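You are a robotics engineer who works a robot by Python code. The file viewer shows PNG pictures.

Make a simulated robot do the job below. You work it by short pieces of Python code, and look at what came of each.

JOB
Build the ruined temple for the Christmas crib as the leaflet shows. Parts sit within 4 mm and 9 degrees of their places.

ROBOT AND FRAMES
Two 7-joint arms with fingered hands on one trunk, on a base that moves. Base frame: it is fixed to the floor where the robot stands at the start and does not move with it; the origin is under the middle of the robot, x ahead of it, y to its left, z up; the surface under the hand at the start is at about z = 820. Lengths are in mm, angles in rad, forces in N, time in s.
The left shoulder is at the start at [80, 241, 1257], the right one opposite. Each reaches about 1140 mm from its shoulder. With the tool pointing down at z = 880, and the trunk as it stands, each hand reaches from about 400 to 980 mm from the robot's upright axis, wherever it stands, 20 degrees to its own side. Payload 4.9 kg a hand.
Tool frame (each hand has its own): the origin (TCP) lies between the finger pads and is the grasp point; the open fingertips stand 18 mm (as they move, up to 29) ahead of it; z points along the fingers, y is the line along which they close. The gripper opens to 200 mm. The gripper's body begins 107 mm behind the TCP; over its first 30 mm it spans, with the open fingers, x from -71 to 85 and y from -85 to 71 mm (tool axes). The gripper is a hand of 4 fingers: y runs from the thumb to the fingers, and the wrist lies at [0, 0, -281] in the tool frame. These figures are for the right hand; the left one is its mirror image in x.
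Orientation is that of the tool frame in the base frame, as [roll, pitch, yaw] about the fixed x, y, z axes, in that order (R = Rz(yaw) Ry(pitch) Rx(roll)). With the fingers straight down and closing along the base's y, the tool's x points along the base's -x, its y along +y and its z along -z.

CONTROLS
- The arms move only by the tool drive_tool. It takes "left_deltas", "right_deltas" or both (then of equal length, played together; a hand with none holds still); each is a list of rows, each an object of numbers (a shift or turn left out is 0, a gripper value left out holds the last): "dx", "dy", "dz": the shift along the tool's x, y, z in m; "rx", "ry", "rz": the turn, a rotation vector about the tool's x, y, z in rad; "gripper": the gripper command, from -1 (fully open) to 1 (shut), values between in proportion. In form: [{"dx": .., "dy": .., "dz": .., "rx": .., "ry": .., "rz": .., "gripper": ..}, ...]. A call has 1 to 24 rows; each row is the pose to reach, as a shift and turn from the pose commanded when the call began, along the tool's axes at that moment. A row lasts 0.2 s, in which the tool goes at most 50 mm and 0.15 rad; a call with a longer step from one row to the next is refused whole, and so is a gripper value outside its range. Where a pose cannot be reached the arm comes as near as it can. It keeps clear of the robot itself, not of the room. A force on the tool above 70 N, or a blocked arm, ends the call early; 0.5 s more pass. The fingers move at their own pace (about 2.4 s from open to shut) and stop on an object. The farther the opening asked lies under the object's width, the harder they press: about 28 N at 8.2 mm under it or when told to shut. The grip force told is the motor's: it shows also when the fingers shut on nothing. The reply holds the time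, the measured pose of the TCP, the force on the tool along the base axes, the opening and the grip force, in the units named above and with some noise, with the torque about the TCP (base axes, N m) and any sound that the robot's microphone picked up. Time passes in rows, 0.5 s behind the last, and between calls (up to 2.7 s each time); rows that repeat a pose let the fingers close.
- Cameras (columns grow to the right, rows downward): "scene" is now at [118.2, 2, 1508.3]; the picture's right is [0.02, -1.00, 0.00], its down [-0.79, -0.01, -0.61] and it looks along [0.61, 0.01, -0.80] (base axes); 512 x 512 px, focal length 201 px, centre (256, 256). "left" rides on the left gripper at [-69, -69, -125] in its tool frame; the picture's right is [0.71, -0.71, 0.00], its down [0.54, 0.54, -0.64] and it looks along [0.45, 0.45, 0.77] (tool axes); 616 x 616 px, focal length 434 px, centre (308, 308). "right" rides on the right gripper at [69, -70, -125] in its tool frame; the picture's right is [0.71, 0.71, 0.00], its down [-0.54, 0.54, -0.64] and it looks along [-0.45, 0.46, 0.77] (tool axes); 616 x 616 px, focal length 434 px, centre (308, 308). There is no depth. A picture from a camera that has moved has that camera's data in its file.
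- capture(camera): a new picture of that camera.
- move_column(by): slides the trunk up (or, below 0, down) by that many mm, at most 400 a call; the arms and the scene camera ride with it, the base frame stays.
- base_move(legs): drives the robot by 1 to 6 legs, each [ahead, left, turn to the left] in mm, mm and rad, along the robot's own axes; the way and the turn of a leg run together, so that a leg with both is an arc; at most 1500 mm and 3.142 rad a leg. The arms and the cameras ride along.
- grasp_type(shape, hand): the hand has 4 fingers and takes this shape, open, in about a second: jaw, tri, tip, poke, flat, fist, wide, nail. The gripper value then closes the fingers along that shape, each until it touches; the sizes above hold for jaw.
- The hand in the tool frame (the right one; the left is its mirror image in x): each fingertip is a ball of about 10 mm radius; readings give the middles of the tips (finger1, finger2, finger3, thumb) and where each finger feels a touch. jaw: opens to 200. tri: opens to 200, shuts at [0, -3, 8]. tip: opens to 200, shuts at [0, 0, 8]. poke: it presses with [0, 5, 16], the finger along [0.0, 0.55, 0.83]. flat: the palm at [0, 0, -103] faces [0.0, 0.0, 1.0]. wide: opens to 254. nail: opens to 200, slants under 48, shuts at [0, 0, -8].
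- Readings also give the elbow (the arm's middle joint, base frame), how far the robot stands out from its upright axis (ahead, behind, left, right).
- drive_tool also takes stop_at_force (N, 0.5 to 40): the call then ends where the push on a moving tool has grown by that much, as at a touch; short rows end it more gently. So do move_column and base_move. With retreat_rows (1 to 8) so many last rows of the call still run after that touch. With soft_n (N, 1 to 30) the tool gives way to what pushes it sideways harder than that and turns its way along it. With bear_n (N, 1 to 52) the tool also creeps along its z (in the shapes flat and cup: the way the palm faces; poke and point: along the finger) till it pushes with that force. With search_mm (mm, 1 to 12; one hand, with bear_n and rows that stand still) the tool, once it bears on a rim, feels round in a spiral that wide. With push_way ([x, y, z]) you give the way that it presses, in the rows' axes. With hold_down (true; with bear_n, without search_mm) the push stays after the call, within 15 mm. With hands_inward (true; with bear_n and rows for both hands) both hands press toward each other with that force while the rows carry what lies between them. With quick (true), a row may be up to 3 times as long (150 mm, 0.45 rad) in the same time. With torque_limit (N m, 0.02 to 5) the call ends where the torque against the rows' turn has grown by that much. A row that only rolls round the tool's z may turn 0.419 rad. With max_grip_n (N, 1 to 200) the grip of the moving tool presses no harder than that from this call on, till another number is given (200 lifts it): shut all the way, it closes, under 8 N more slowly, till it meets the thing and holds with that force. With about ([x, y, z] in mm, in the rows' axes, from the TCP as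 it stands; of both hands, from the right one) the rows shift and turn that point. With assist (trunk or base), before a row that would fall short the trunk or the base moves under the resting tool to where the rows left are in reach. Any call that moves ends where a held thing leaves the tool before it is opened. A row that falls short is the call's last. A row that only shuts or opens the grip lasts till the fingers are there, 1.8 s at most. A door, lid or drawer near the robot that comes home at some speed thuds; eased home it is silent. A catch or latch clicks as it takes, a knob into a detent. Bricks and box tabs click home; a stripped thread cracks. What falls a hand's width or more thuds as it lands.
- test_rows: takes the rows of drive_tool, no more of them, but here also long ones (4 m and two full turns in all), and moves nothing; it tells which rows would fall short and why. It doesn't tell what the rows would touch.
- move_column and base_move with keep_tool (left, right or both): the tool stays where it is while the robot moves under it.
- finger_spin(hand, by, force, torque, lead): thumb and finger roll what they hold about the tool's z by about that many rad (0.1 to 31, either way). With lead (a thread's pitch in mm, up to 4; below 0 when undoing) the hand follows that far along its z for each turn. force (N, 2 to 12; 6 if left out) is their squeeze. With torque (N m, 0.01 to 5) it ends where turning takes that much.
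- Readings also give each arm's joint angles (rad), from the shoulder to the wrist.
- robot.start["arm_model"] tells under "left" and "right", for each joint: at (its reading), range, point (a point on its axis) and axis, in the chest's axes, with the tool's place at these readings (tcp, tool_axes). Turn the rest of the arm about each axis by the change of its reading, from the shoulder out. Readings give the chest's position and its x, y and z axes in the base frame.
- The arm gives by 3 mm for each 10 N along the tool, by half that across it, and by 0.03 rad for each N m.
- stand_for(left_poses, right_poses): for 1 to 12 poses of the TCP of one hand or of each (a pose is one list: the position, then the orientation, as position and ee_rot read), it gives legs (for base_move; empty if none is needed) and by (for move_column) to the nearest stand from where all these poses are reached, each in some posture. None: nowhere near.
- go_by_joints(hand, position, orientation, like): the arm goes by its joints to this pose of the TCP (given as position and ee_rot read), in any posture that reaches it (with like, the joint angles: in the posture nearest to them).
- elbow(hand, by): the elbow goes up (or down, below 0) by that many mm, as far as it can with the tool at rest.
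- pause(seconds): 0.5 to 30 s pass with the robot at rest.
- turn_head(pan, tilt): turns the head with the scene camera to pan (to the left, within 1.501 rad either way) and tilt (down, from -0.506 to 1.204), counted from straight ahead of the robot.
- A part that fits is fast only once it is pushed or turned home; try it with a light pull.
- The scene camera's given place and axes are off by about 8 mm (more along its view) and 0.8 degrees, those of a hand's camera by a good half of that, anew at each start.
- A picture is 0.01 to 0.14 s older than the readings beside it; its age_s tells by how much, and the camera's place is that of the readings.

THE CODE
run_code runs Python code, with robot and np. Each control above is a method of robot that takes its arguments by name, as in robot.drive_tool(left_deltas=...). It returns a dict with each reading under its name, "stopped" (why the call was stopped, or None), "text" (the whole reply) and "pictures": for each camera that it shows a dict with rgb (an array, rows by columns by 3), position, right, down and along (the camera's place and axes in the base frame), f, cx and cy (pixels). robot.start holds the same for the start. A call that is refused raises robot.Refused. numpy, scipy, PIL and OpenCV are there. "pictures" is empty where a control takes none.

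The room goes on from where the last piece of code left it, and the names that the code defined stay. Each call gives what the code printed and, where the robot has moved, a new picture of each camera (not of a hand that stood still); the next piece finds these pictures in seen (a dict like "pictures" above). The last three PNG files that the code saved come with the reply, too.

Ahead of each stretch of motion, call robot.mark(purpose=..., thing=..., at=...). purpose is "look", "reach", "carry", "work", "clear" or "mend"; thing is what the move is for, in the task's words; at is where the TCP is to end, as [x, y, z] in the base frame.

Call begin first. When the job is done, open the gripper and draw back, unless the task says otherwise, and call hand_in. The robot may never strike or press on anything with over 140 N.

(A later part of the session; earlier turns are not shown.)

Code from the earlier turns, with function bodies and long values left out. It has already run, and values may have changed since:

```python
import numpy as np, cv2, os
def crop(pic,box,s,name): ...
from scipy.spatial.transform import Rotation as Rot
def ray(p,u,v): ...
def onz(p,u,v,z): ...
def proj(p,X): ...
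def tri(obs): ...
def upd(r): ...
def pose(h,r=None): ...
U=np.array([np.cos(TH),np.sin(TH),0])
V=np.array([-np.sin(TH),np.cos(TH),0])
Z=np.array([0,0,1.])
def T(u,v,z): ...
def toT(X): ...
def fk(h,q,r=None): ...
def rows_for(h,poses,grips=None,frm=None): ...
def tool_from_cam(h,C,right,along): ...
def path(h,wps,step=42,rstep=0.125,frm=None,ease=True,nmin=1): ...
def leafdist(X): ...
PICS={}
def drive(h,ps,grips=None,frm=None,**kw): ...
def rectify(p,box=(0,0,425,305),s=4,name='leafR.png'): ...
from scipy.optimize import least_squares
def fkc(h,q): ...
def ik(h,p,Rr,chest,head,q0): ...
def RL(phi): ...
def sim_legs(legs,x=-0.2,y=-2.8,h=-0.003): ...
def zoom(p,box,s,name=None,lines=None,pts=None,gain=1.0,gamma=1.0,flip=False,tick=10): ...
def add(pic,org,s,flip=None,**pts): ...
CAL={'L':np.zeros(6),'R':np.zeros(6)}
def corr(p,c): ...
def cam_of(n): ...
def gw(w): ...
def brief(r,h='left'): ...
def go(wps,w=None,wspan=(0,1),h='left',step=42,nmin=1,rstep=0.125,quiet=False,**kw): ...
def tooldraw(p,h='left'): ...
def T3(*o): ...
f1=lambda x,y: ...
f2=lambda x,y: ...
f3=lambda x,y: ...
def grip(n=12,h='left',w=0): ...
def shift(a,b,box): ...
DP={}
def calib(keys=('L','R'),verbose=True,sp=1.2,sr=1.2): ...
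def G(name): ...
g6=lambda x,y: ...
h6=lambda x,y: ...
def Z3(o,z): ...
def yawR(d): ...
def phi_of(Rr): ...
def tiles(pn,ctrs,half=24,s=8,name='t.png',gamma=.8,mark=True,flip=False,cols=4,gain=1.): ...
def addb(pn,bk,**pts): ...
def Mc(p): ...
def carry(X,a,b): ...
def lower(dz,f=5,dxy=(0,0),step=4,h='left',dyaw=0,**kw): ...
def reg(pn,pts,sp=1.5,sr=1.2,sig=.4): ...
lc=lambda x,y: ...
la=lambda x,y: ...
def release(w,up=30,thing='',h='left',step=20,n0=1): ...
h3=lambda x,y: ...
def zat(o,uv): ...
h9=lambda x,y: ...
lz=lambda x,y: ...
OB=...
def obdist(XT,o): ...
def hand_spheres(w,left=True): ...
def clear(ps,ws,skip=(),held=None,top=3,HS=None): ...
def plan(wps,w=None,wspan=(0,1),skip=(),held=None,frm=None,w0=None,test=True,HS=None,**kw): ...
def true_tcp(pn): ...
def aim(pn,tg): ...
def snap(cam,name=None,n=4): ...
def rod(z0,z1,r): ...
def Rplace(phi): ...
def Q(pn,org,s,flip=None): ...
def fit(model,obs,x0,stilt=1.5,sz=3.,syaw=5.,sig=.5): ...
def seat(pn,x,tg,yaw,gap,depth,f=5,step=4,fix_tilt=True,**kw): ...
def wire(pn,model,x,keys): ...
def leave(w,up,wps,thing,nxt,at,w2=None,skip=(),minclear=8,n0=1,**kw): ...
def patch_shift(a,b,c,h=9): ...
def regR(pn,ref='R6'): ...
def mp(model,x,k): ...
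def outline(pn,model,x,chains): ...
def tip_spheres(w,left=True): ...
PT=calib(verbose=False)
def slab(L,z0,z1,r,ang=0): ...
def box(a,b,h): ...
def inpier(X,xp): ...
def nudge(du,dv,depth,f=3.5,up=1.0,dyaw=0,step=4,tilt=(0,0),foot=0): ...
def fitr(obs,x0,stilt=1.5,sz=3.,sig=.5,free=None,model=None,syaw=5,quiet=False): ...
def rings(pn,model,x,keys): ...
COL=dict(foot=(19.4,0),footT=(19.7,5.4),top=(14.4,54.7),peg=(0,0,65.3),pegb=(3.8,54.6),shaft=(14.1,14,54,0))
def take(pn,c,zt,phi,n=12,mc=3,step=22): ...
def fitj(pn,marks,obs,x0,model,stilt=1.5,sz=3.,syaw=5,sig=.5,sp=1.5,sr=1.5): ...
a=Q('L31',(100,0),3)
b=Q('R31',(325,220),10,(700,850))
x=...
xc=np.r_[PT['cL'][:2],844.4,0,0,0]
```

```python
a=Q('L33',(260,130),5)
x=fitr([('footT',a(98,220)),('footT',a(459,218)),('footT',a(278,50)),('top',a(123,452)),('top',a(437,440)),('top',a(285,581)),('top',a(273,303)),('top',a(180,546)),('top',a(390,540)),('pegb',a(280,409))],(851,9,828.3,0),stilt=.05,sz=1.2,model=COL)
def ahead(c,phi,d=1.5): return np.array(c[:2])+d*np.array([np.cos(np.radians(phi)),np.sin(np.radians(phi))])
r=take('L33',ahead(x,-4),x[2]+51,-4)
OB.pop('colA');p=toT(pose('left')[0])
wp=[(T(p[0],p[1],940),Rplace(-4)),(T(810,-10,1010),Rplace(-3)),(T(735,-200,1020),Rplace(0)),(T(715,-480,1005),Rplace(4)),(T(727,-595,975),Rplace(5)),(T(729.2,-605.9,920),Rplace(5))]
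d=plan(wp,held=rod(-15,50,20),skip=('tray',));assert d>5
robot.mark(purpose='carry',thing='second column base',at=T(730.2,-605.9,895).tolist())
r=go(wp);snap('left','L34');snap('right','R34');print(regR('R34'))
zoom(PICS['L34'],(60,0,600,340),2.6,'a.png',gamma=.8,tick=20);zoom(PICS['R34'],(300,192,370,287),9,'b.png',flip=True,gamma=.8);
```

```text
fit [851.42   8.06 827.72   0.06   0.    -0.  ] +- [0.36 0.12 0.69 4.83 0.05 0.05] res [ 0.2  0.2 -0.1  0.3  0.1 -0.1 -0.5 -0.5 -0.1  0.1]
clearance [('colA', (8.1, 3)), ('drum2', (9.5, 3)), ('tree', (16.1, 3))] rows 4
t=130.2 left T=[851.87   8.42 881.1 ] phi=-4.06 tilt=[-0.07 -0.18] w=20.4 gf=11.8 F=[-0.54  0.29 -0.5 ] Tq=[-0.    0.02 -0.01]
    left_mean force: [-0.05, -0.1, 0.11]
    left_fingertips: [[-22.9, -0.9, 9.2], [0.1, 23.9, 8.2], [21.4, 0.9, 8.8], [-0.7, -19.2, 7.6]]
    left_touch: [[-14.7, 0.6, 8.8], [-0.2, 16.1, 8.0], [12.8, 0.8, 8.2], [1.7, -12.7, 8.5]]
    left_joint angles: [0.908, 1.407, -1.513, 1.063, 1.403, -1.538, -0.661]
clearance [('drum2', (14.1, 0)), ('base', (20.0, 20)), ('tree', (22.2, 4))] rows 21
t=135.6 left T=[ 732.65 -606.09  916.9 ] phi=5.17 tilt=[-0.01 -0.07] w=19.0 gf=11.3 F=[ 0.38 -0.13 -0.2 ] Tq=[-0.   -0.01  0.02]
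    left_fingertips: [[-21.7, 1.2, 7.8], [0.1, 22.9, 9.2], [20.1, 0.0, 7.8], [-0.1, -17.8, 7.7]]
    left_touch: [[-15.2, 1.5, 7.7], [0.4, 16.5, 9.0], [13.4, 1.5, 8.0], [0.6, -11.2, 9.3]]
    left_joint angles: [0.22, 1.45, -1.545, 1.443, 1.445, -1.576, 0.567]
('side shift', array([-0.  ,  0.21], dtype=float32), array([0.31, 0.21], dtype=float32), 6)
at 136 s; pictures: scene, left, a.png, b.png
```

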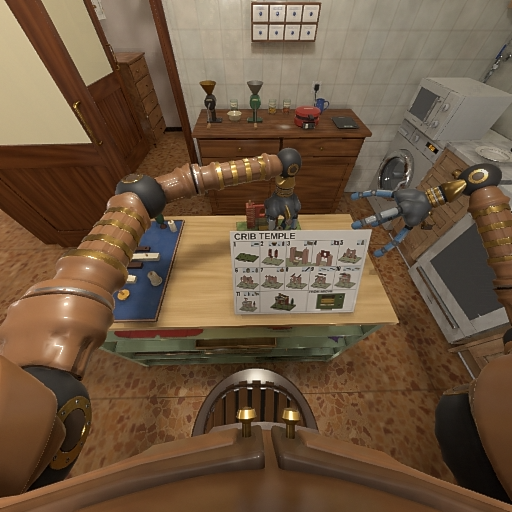

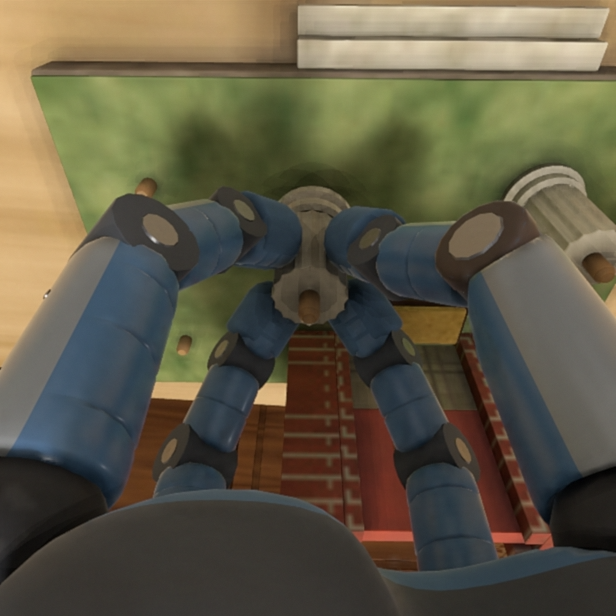

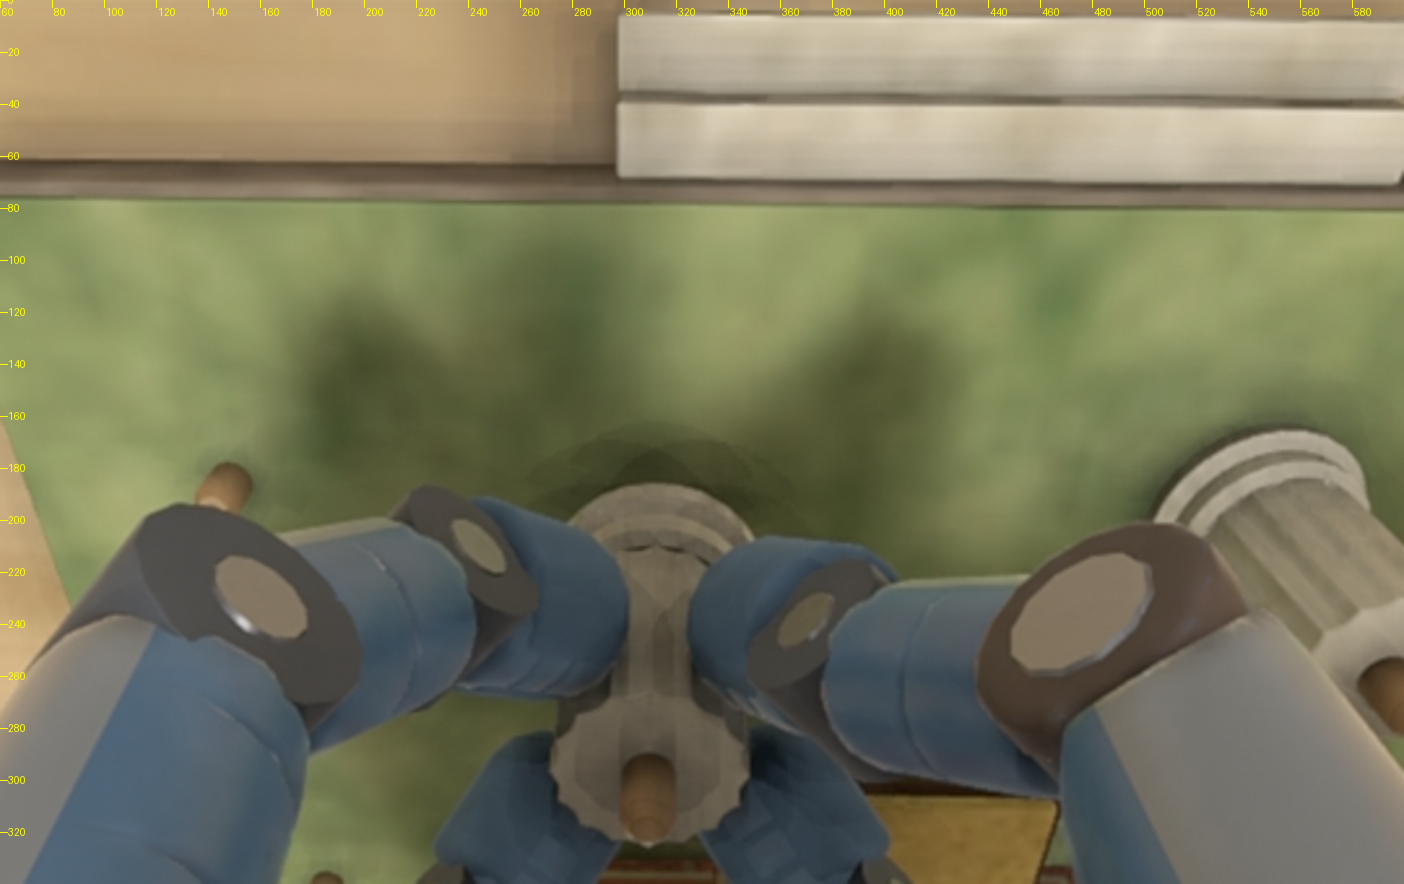

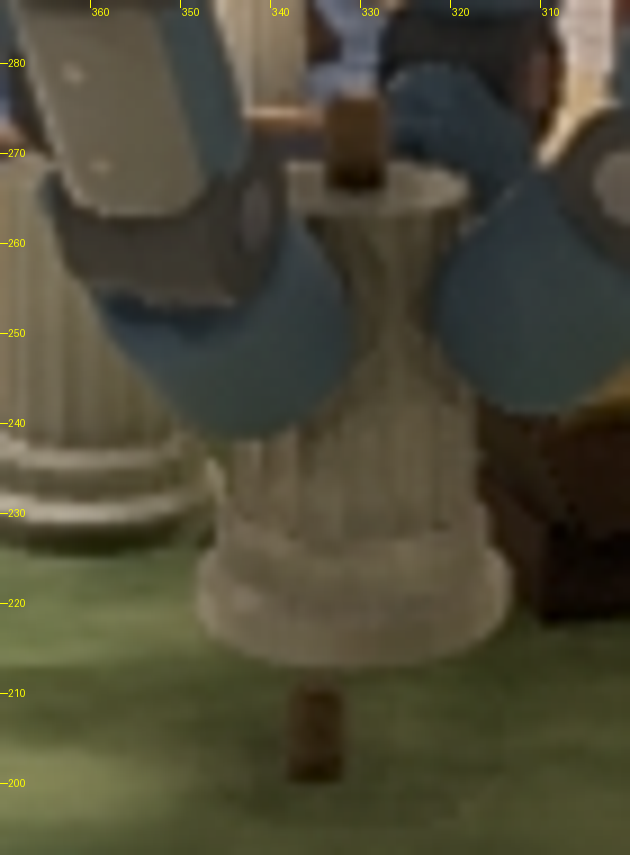

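```python
COL['peg']=(0,0,66.2);COL['foot']=(19.0,0.3)
a=Q('L34',(60,0),2.6);b=Q('R34',(300,192),9,(630,855))
x=fitj('L34',[('s1',a(617,177)),('s2',a(617,102)),('s5',a(618,15)),('s3',a(1399,185)),('FR',(32,75.5)),('tr',(183,350))],
 [('foot',a(662,483)),('foot',a(590,504)),('foot',a(732,511)),('top',a(549,758)),('top',a(750,775)),('top',a(648,847)),('top',a(650,694)),('pegb',a(649,753)),
  ('footT',b(197,592)),('footT',b(514,582)),('foot',b(355,666)),('peg',b(357,96)),('shaft',b(228,465)),('shaft',b(476,460)),('top',b(470,186))],(733,-606,866,0),COL)
print(PT['cM'],proj(G('R34'),T(*PT['cM'])),b(316,685))
assert np.linalg.norm(x[:2]-PT['cM'][:2])<7
r=seat('L34',x,PT['cM'],None,x[2]-858.5,18,f=4.5)
snap('right','R35');snap('left','L35');print(regR('R35'))
xc2=np.r_[PT['cM'][:2],844.6,0,0,0]
zoom(PICS['R35'],(300,185,380,270),7,'b.png',flip=True,gamma=.8,pts=[proj(G('R35'),T(*mp(COL,xc2,'peg'))),proj(G('R35'),T(726,-624.5,844.9))]);
```

```text
fit [ 734.3  -607.93  865.51   -0.05    1.33   -0.93] +- [0.21 0.31 0.3  4.8  0.26 0.34] 
 res [-0.1 -0.2 -0.   0.3  0.1 -0.2 -0.7  0.1  0.5  0.4 -0.1 -0.6  0.2  1.4  0.8 -0.7] marks [ 0.1 -0.7  1.2  0.6  0.6  0.  -0.8 -0.  -0.7  0.6 -1.   1.2] dp [ 0.3 -0.5 -1.  -1.5 -1.9 -0.5]
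[ 730.15 -605.89  856.6 ] [334.87 211.32] ('R34', 334.8888888888889, 210.88888888888889)
shift [-5.36  2.88 -0.11] z start 916.9
STOPPED: stopped in row 7 (left hand): the force on the tool changed by as much as was asked; the commanded pose now lies on the row's line, as far along as the tool got
t=137.8 left T=[ 726.76 -602.94  895.5 ] phi=5.29 tilt=[ 1.08 -0.9 ] w=19.1 gf=11.9 F=[ 0.47 -1.11  1.1 ] Tq=[-0.01 -0.02 -0.03]
    left_fingertips: [[-20.2, 0.8, 7.6], [0.1, 22.9, 9.2], [20.1, 0.0, 7.8], [-0.1, -17.8, 7.7]]
    left_touch: [[-15.1, 1.0, 8.4], [-0.3, 17.2, 8.4], [14.0, 1.8, 8.5], [1.2, -10.8, 9.4]]
    left_joint angles: [0.241, 1.419, -1.559, 1.484, 1.4, -1.546, 0.586]
    stopped in row 7 (left hand): the force on the tool changed by as much as was asked; the commanded pose now lies on the row's line, as far along as the tool got
sank 21.399999999999977 foot z ~ 844.1051461717427
('side shift', array([0.13, 0.42], dtype=float32), array([0.31, 0.21], dtype=float32), 6)
at 138 s; pictures: scene, left, b.png
```

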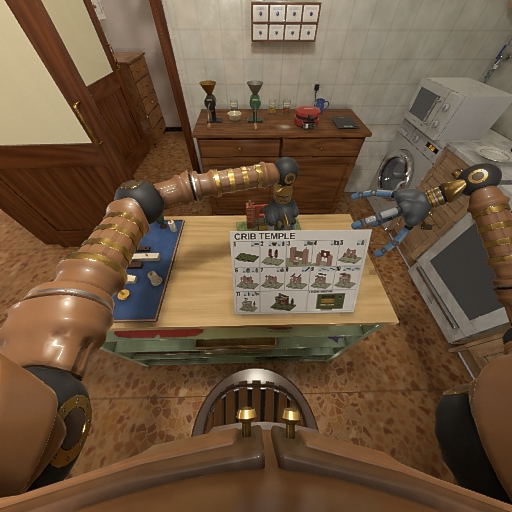

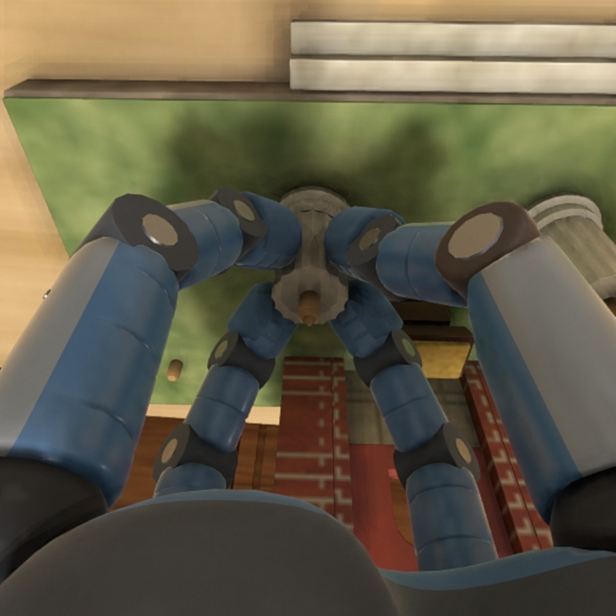

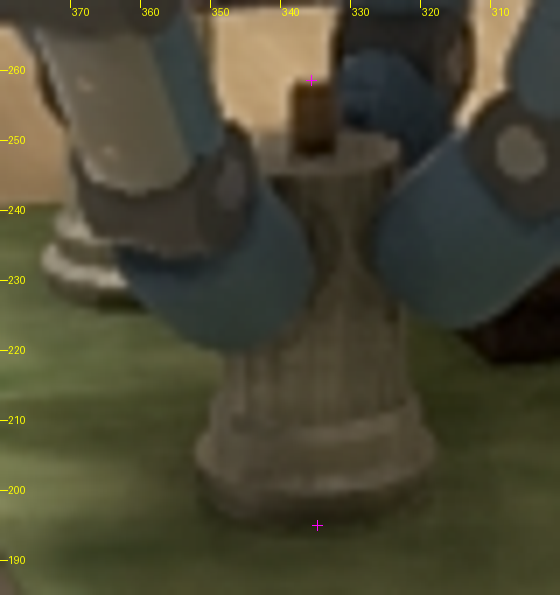

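```python
OB['CM']=(730.2,-605.9,15,15,0,844,911,1)
r=leave(52,50,[(T(718,-480,990),RL(5)),(T(680,-280,1000),RL(5)),(T(560,-135,980),RL(5)),(T(545.5,-125.2,935),RL(5))],'second column base','third column base',(545,-125,879),minclear=4)
snap('left','L36');snap('right','R36');print(regR('R36'))
zoom(PICS['L36'],(260,130,380,270),5,'a.png',gamma=.9);zoom(PICS['R36'],(300,185,380,285),6,'b.png',flip=True,gamma=.8,pts=[proj(G('R36'),T(*mp(COL,xc2,'peg'))),proj(G('R36'),T(*mp(COL,xc,'peg')))]);
```

```text
clearance [('CM', (6.2, 0)), ('manger', (24.2, 0)), ('colC', (24.8, 16))] rows 17
t=144.1 left T=[ 544.79 -126.55  933.5 ] phi=5.05 tilt=[ 0.23 -0.04] w=53.1 gf=0.0 F=[-1.36  0.99  0.5 ] Tq=[-0.01  0.01  0.01]
    left_fingertips: [[-35.6, -0.2, 7.8], [0.3, 36.5, 7.6], [35.5, -0.4, 7.4], [0.7, -35.7, 7.5]]
    left_joint angles: [1.412, 1.405, -1.571, 2.251, 1.436, -1.67, 0.18]
('side shift', array([-0.16, -0.72], dtype=float32), array([0.23, 0.12], dtype=float32), 7)
at 144 s; pictures: scene, left, a.png, b.png
```

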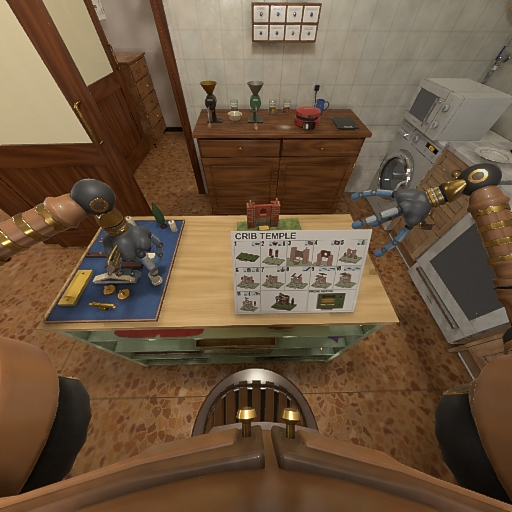

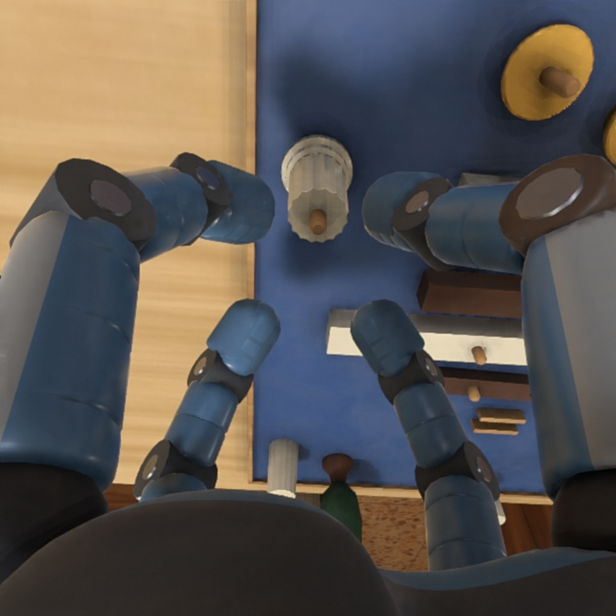

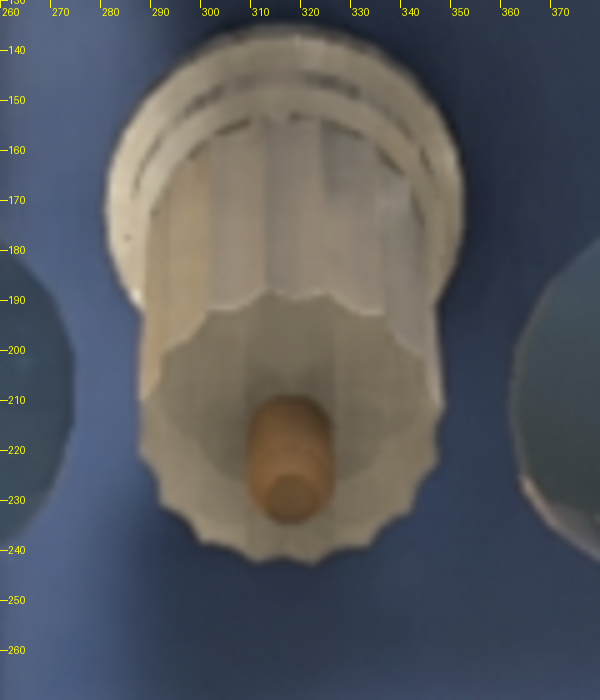

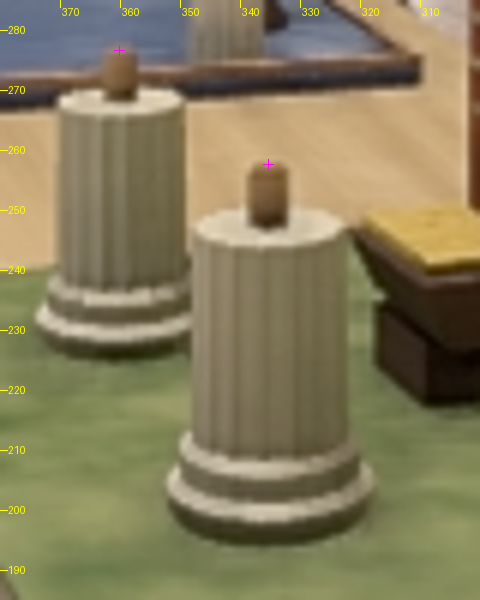

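```python
a=Q('L36',(260,130),5)
x=fitr([('footT',a(106,210)),('footT',a(465,208)),('footT',a(287,36)),('top',a(138,452)),('top',a(446,408)),('top',a(314,565)),('top',a(257,562)),('top',a(268,289)),('top',a(200,542)),('top',a(412,511)),('pegb',a(290,394)),('peg',a(290,497))],(545,-125,828.3,0),stilt=.05,sz=1.2,model=COL)
r=take('L36',ahead(x,5,1.2),x[2]+51,5)
OB.pop('colC');p=toT(pose('left')[0])
wp=[(T(p[0],p[1],925),Rplace(5)),(T(590,-170,975),Rplace(5)),(T(690,-330,1005),Rplace(5)),(T(720,-580,1005),Rplace(5)),(T(730,-680,975),Rplace(5)),(T(730.5,-688.9,921),Rplace(5))]
d=plan(wp,held=rod(-15,50,20),skip=('tray',));assert d>5
robot.mark(purpose='carry',thing='third column base',at=T(731.8,-688.9,895).tolist())
r=go(wp);snap('left','L37');snap('right','R37');print(regR('R37'))
zoom(PICS['L37'],(140,0,616,370),2.6,'a.png',gamma=.8,tick=20);zoom(PICS['R37'],(275,160,350,265),8,'b.png',flip=True,gamma=.8);
```

```text
fit [ 543.82 -125.57  827.72    0.36    0.      0.  ] +- [0.36 0.12 0.67 4.77 0.05 0.05] res [ 0.1  0.  -0.  -0.2  0.2 -0.  -0.4 -0.3  0.  -0.2  0.2  0.3 -0.4]
clearance [('colC', (9.7, 1)), ('tray', (26.4, 3)), ('ped', (35.6, 3))] rows 4
t=147.1 left T=[ 543.97 -125.85  880.  ] phi=4.65 tilt=[-0.38 -0.13] w=20.7 gf=8.2 F=[ 0.38 -0.13  0.3 ] Tq=[-0.02  0.03 -0.04]
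    left_mean force: [-0.12, -0.2, 0.35]
    left_fingertips: [[-21.5, 0.7, 8.7], [-0.4, 22.9, 9.3], [21.2, 1.3, 8.2], [0.1, -20.0, 8.9]]
    left_touch: [[-13.5, -0.4, 8.8], [-0.8, 15.7, 9.1], [12.5, 0.4, 7.9], [0.9, -13.1, 9.3]]
    left_joint angles: [1.422, 1.34, -1.674, 2.225, 1.33, -1.632, 0.145]
clearance [('base', (21.0, 18)), ('CM', (32.8, 15)), ('PR', (36.9, 18))] rows 19
t=151.4 left T=[ 733.39 -687.53  921.1 ] phi=5.11 tilt=[-0.32  0.12] w=20.6 gf=11.8 F=[-0.6  -0.22  0.1 ] Tq=[ 0.    0.   -0.04]
    left_fingertips: [[-20.8, -0.3, 8.0], [1.2, 21.4, 9.2], [21.2, 1.3, 8.2], [-0.3, -19.7, 8.0]]
    left_touch: [[-13.6, -0.9, 7.9], [0.7, 16.2, 8.8], [13.9, 1.8, 7.4], [0.6, -12.3, 7.9]]
    left_joint angles: [0.031, 1.459, -1.524, 1.246, 1.45, -1.578, 0.559]
('side shift', array([-0.22,  0.19], dtype=float32), array([0.34, 0.16], dtype=float32), 6)
at 151 s; pictures: scene, left, a.png, b.png
```

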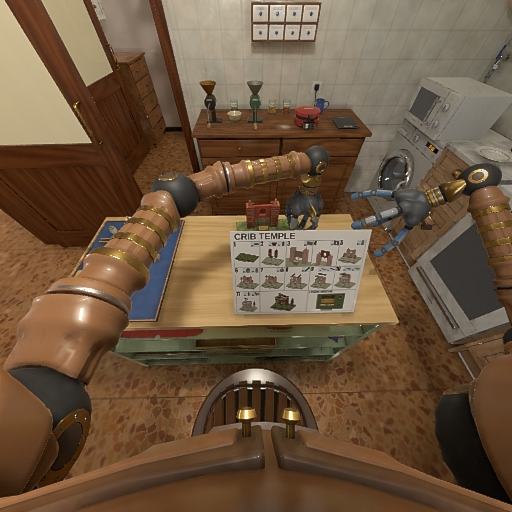

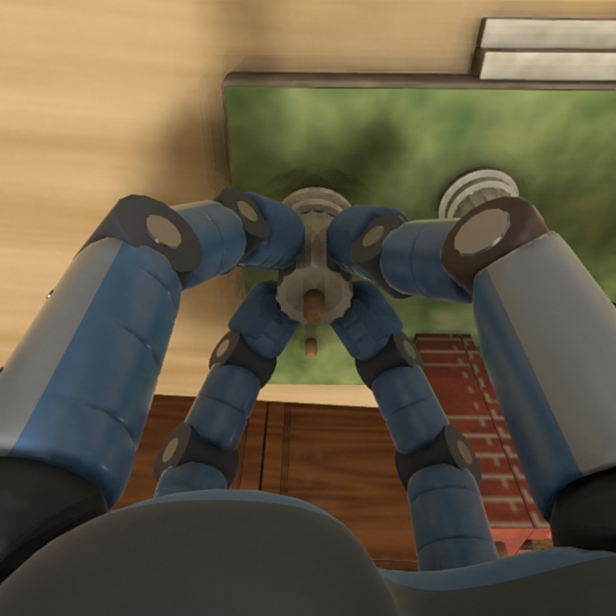

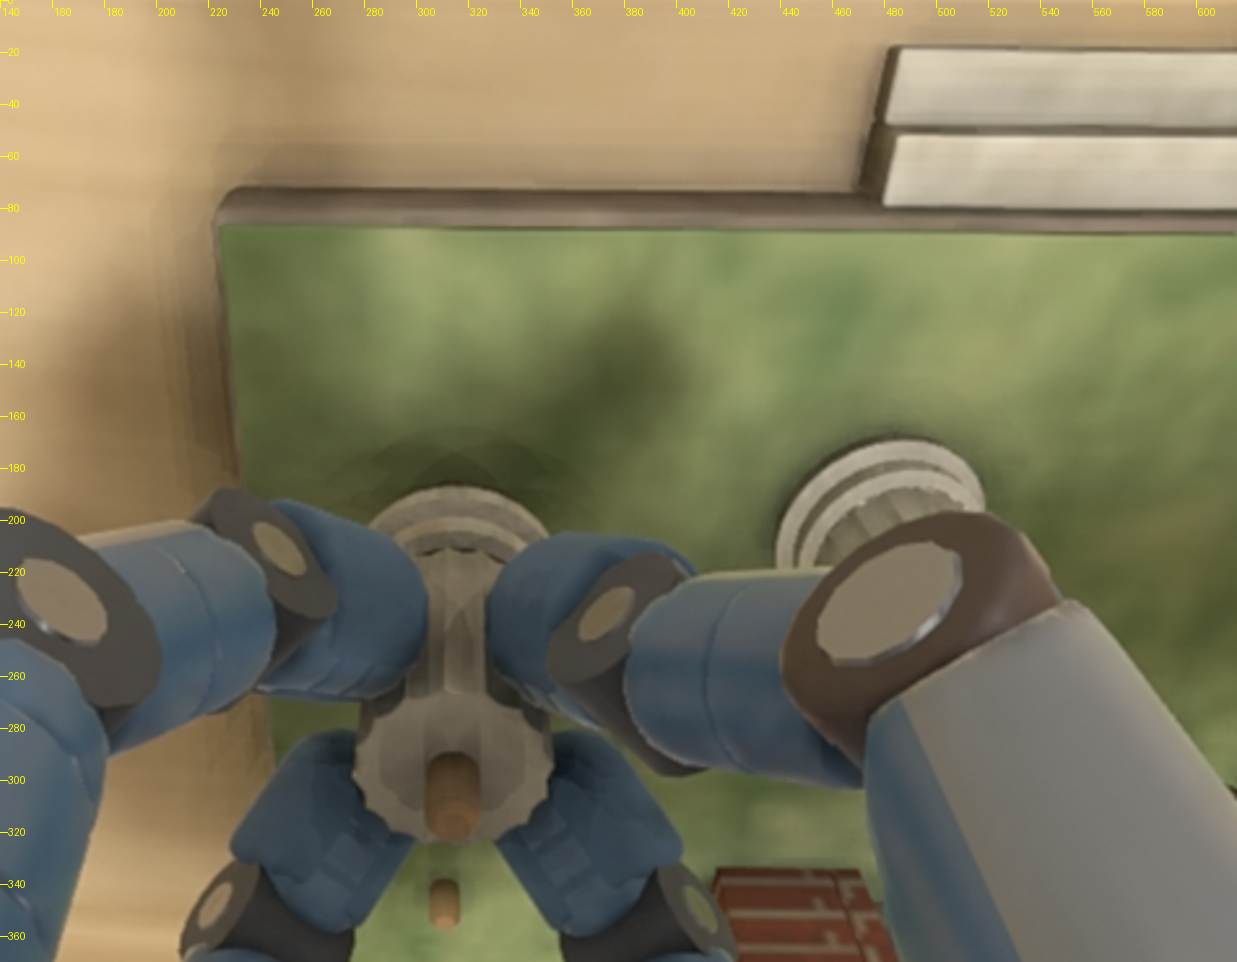

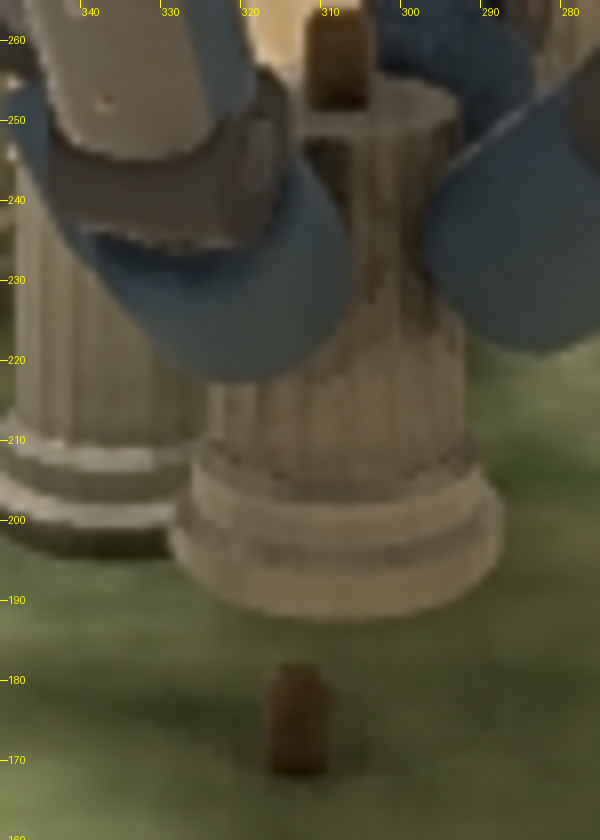

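```python
a=Q('L37',(140,0),2.6);b=Q('R37',(275,160),8,(600,840))
x=fitj('L37',[('s1',a(883,206)),('s2',a(898,135)),('s5',a(901,48)),('FR',a(220,226)),('tr',a(446,922))],
 [('foot',a(458,485)),('foot',a(385,510)),('foot',a(535,513)),('top',a(353,775)),('top',a(555,762)),('top',a(455,846)),('top',a(460,692)),('pegb',a(453,751)),('peg',a(452,823)),
  ('footT',b(168,525)),('footT',b(505,518)),('foot',b(337,619)),('peg',b(341,8)),('shaft',b(209,410)),('shaft',b(465,410)),('top',b(460,102))],(735,-688,870,0),COL)
print(PT['cR'],proj(G('R37'),T(*PT['cR'])),b(300,667))
assert np.linalg.norm(x[:2]-PT['cR'][:2])<7
r=seat('L37',x,PT['cR'],None,x[2]-858.5,18,f=4.5)
snap('right','R38');snap('left','L38');print(regR('R38'))
xc3=np.r_[PT['cR'][:2],844.7,0,0,0]
zoom(PICS['R38'],(275,150,350,250),6,'b.png',flip=True,gamma=.8,pts=[proj(G('R38'),T(*mp(COL,xc3,'peg'))),proj(G('R38'),T(726.5,-707.2,845))]);
```

```text
fit [ 736.78 -687.36  869.38   -2.13    0.68   -1.09] +- [0.2  0.3  0.3  4.85 0.25 0.27] 
 res [-0.3  0.1  0.2  0.2  0.3 -0.4 -1.2 -0.1  0.2  0.9  0.4  0.4 -0.2 -0.3 -0.3  0.9  1.  -0.2] marks [-0.9 -0.8  1.   0.2  0.1  0.9 -0.1  0.3 -0.4 -0.5] dp [ 0.   0.5  0.1 -0.2 -0.5  0.4]
[ 731.81 -688.91  856.55] [312.79 181.48] ('R37', 312.5, 181.625)
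shift [-5.59 -0.57 -0.04] z start 921.1
STOPPED: stopped in row 8 (left hand): the force on the tool changed by as much as was asked; the commanded pose now lies on the row's line, as far along as the tool got
t=153.7 left T=[ 728.51 -688.2   894.8 ] phi=5.29 tilt=[ 0.06 -0.87] w=21.6 gf=12.4 F=[0.35 0.41 1.4 ] Tq=[-0.01 -0.03  0.01]
    left_fingertips: [[-19.6, 0.7, 7.0], [0.9, 23.2, 8.8], [21.2, 1.3, 8.2], [-0.2, -17.9, 8.0]]
    left_touch: [[-14.3, -0.1, 8.6], [-0.1, 16.2, 8.4], [14.3, 3.3, 8.8], [0.8, -11.9, 7.2]]
    left_joint angles: [0.047, 1.421, -1.532, 1.274, 1.414, -1.543, 0.572]
    stopped in row 8 (left hand): the force on the tool changed by as much as was asked; the commanded pose now lies on the row's line, as far along as the tool got
sank 26.300000000000068 foot z ~ 843.0767154232888
('side shift', array([0.06, 0.41], dtype=float32), array([0.44, 0.2 ], dtype=float32), 6)
at 154 s; pictures: scene, left, b.png
```

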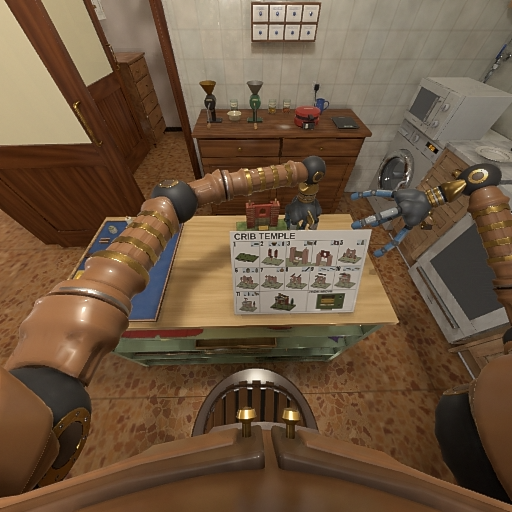

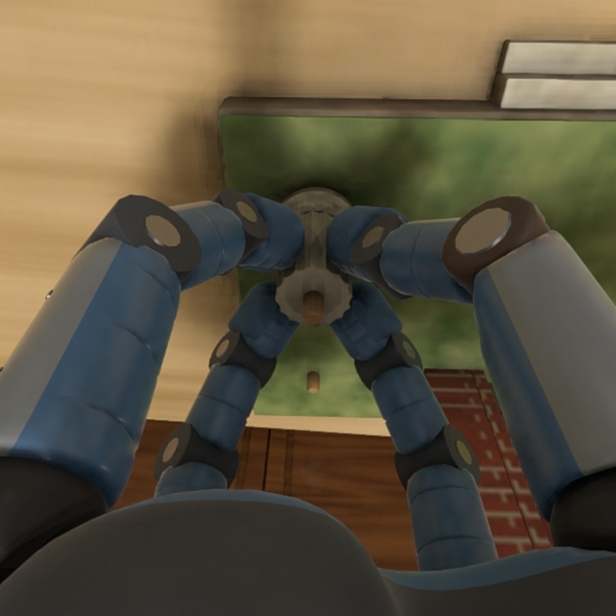

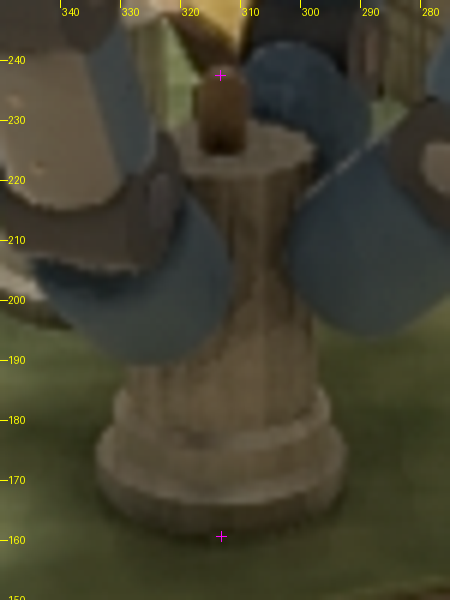

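```python
OB['CR']=(731.8,-688.9,15,15,0,844,911,1)
r=leave(50,50,[(T(720,-560,990),RL(5)),(T(715,-150,1010),RL(5)),(T(790,120,985),RL(5)),(T(820,149,940),RL(5)),(T(820.5,149,905),RL(5))],'third column base','column stump',(820,149,853),minclear=4,step=46)
snap('left','L39');snap('right','R39');print(regR('R39'))
zoom(PICS['L39'],(270,150,370,260),6,'a.png',gamma=.8);zoom(PICS['R39'],(280,150,400,320),6,'b.png',flip=True,gamma=.8,pts=[proj(G('R39'),T(*mp(COL,q,'peg'))) for q in(xc,xc2,xc3)]);
```

```text
clearance [('CR', (6.7, 0)), ('drum2', (24.3, 22)), ('CM', (26.9, 0))] rows 23
t=160.8 left T=[819.93 151.41 901.3 ] phi=5.23 tilt=[ 0.09 -0.3 ] w=51.0 gf=0.0 F=[-0.26 -0.44  0.4 ] Tq=[0.02 0.05 0.  ]
    left_fingertips: [[-34.7, 1.1, 8.0], [0.4, 36.1, 7.6], [34.6, 0.4, 7.3], [0.2, -34.2, 8.7]]
    left_joint angles: [0.997, 1.436, -1.482, 0.876, 1.417, -1.546, -0.778]
('side shift', array([-0.53, -0.45], dtype=float32), array([0.34, 0.15], dtype=float32), 6)
at 161 s; pictures: scene, left, a.png, b.png
```

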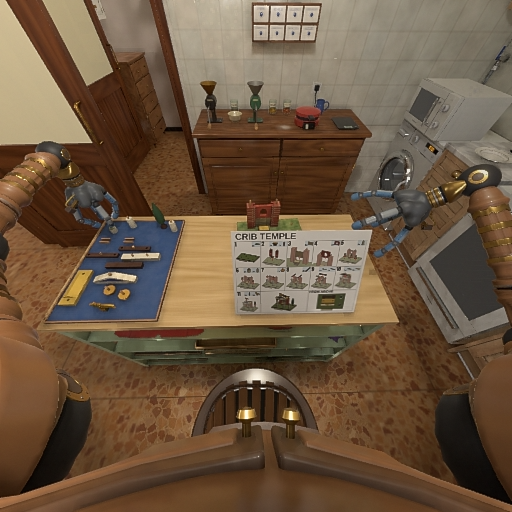

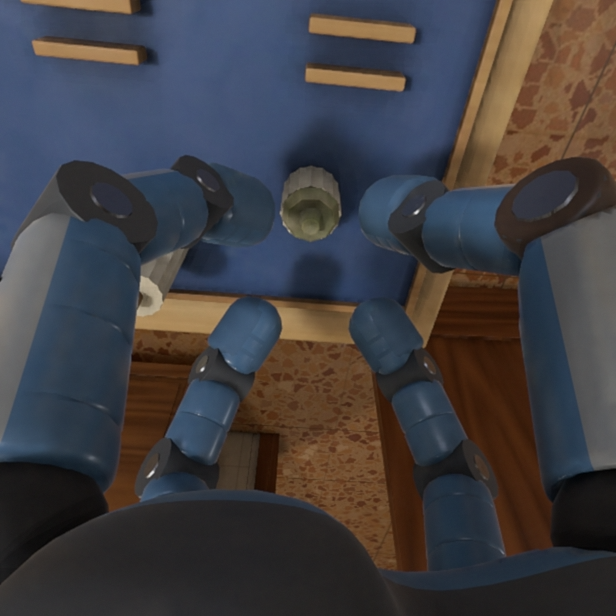

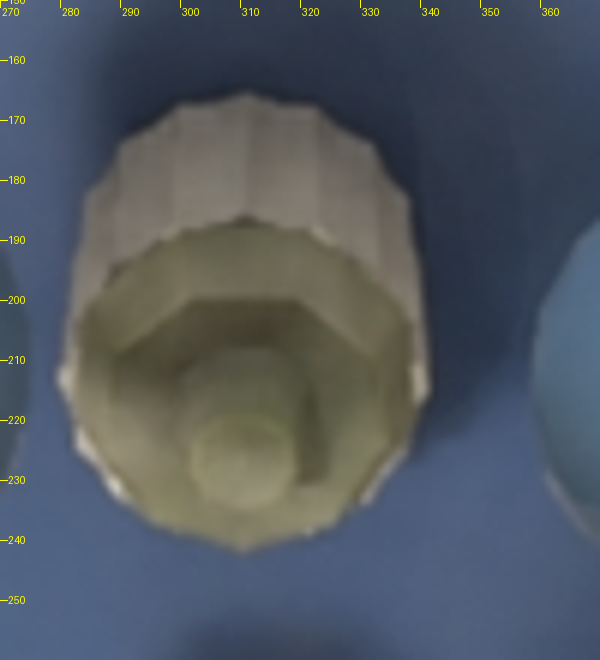

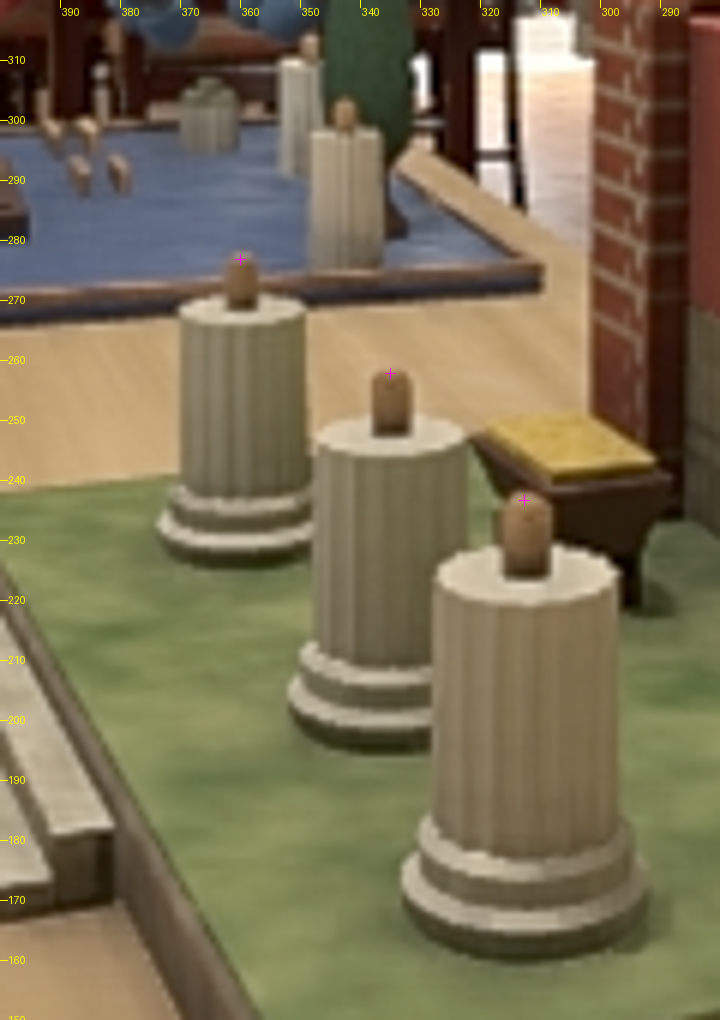

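```python
STU=dict(foot=(14.3,0),top=(14.3,22),cap=(0,0,32),shaft=(14,0,22,0))
a=Q('L39',(270,150),6)
obs=[('foot',a(247,91)),('foot',a(180,102)),('foot',a(318,104)),('foot',a(120,143)),('foot',a(375,144)),('foot',a(84,197)),('foot',a(410,200)),('top',a(57,378)),('top',a(431,390)),('top',a(246,215)),('top',a(243,553)),('top',a(76,441)),('top',a(363,503)),('cap',a(243,462))]
x=fitr(obs,(820,150,828.3,0),stilt=.05,sz=1.2,model=STU,free=[('top',1,2),('cap',2,2)])
r=take('L39',ahead(x,5,1.2),x[2]+25,5,mc=1)
OB.pop('stump');p=toT(pose('left')[0])
wp=[(T(p[0],p[1],900),Rplace(5)),(T(780,110,975),Rplace(5)),(T(715,-150,1010),Rplace(5)),(T(715,-570,1005),Rplace(5)),(T(726,-680,985),Rplace(5)),(T(728,-689.5,948),Rplace(5))]
d=plan(wp,held=rod(-8,25,15),skip=('tray',),step=46);assert d>5
robot.mark(purpose='carry',thing='column stump',at=T(731.8,-688.9,924).tolist())
r=go(wp,step=46);snap('left','L40');snap('right','R40');print(regR('R40'))
zoom(PICS['L40'],(190,0,560,350),3.2,'a.png',gamma=.8,tick=20);zoom(PICS['R40'],(275,210,350,295),8,'b.png',flip=True,gamma=.8);
```

```text
fit [818.25 148.35 827.33   0.66   0.01  -0.  ] +- [0.37 0.09 0.96 4.69 0.05 0.05] res [-0.1  0.2  0.2 -0.   0.1  0.1  0.2  0.1 -0.  -0.8  0.6 -0.8 -1.1  0.1 -0.1]
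   top 1 22.61
   cap 2 34.01
clearance [('tray', (1.2, 3)), ('stump', (10.0, 3)), ('drum2', (16.1, 3))] rows 4
t=164.5 left T=[819.35 149.08 853.1 ] phi=4.71 tilt=[0.14 0.11] w=21.3 gf=8.7 F=[ 0.16  0.47 -0.5 ] Tq=[ 0.03 -0.03 -0.01]
    left_mean force: [0.04, 0.17, 0.17]
    left_fingertips: [[-23.1, -0.1, 8.2], [-0.3, 20.8, 7.6], [19.5, 0.0, 8.0], [-0.1, -21.2, 8.1]]
    left_touch: [[-15.9, -0.5, 10.3], [-1.7, 13.6, 10.1], [12.9, 0.1, 9.8], [-0.9, -13.5, 9.0]]
    left_joint angles: [0.988, 1.379, -1.491, 0.862, 1.37, -1.499, -0.789]
clearance [('CR', (7.5, 22)), ('drum2', (20.5, 0)), ('CM', (46.1, 22))] rows 23
t=170.2 left T=[ 728.78 -690.83  947.7 ] phi=5.11 tilt=[0.04 0.19] w=22.5 gf=8.3 F=[-0.47  1.11  0.1 ] Tq=[-0.01 -0.01  0.02]
    left_fingertips: [[-23.1, -0.1, 8.2], [-0.3, 20.8, 7.6], [19.5, 0.0, 8.0], [-0.1, -21.2, 8.1]]
    left_touch: [[-16.2, -0.1, 10.3], [-0.9, 13.8, 9.6], [11.5, -0.3, 10.2], [0.0, -13.8, 8.6]]
    left_joint angles: [0.031, 1.485, -1.499, 1.271, 1.463, -1.614, 0.579]
('side shift', array([-0.  ,  0.24], dtype=float32), array([0.37, 0.19], dtype=float32), 6)
at 170 s; pictures: scene, left, a.png, b.png
```

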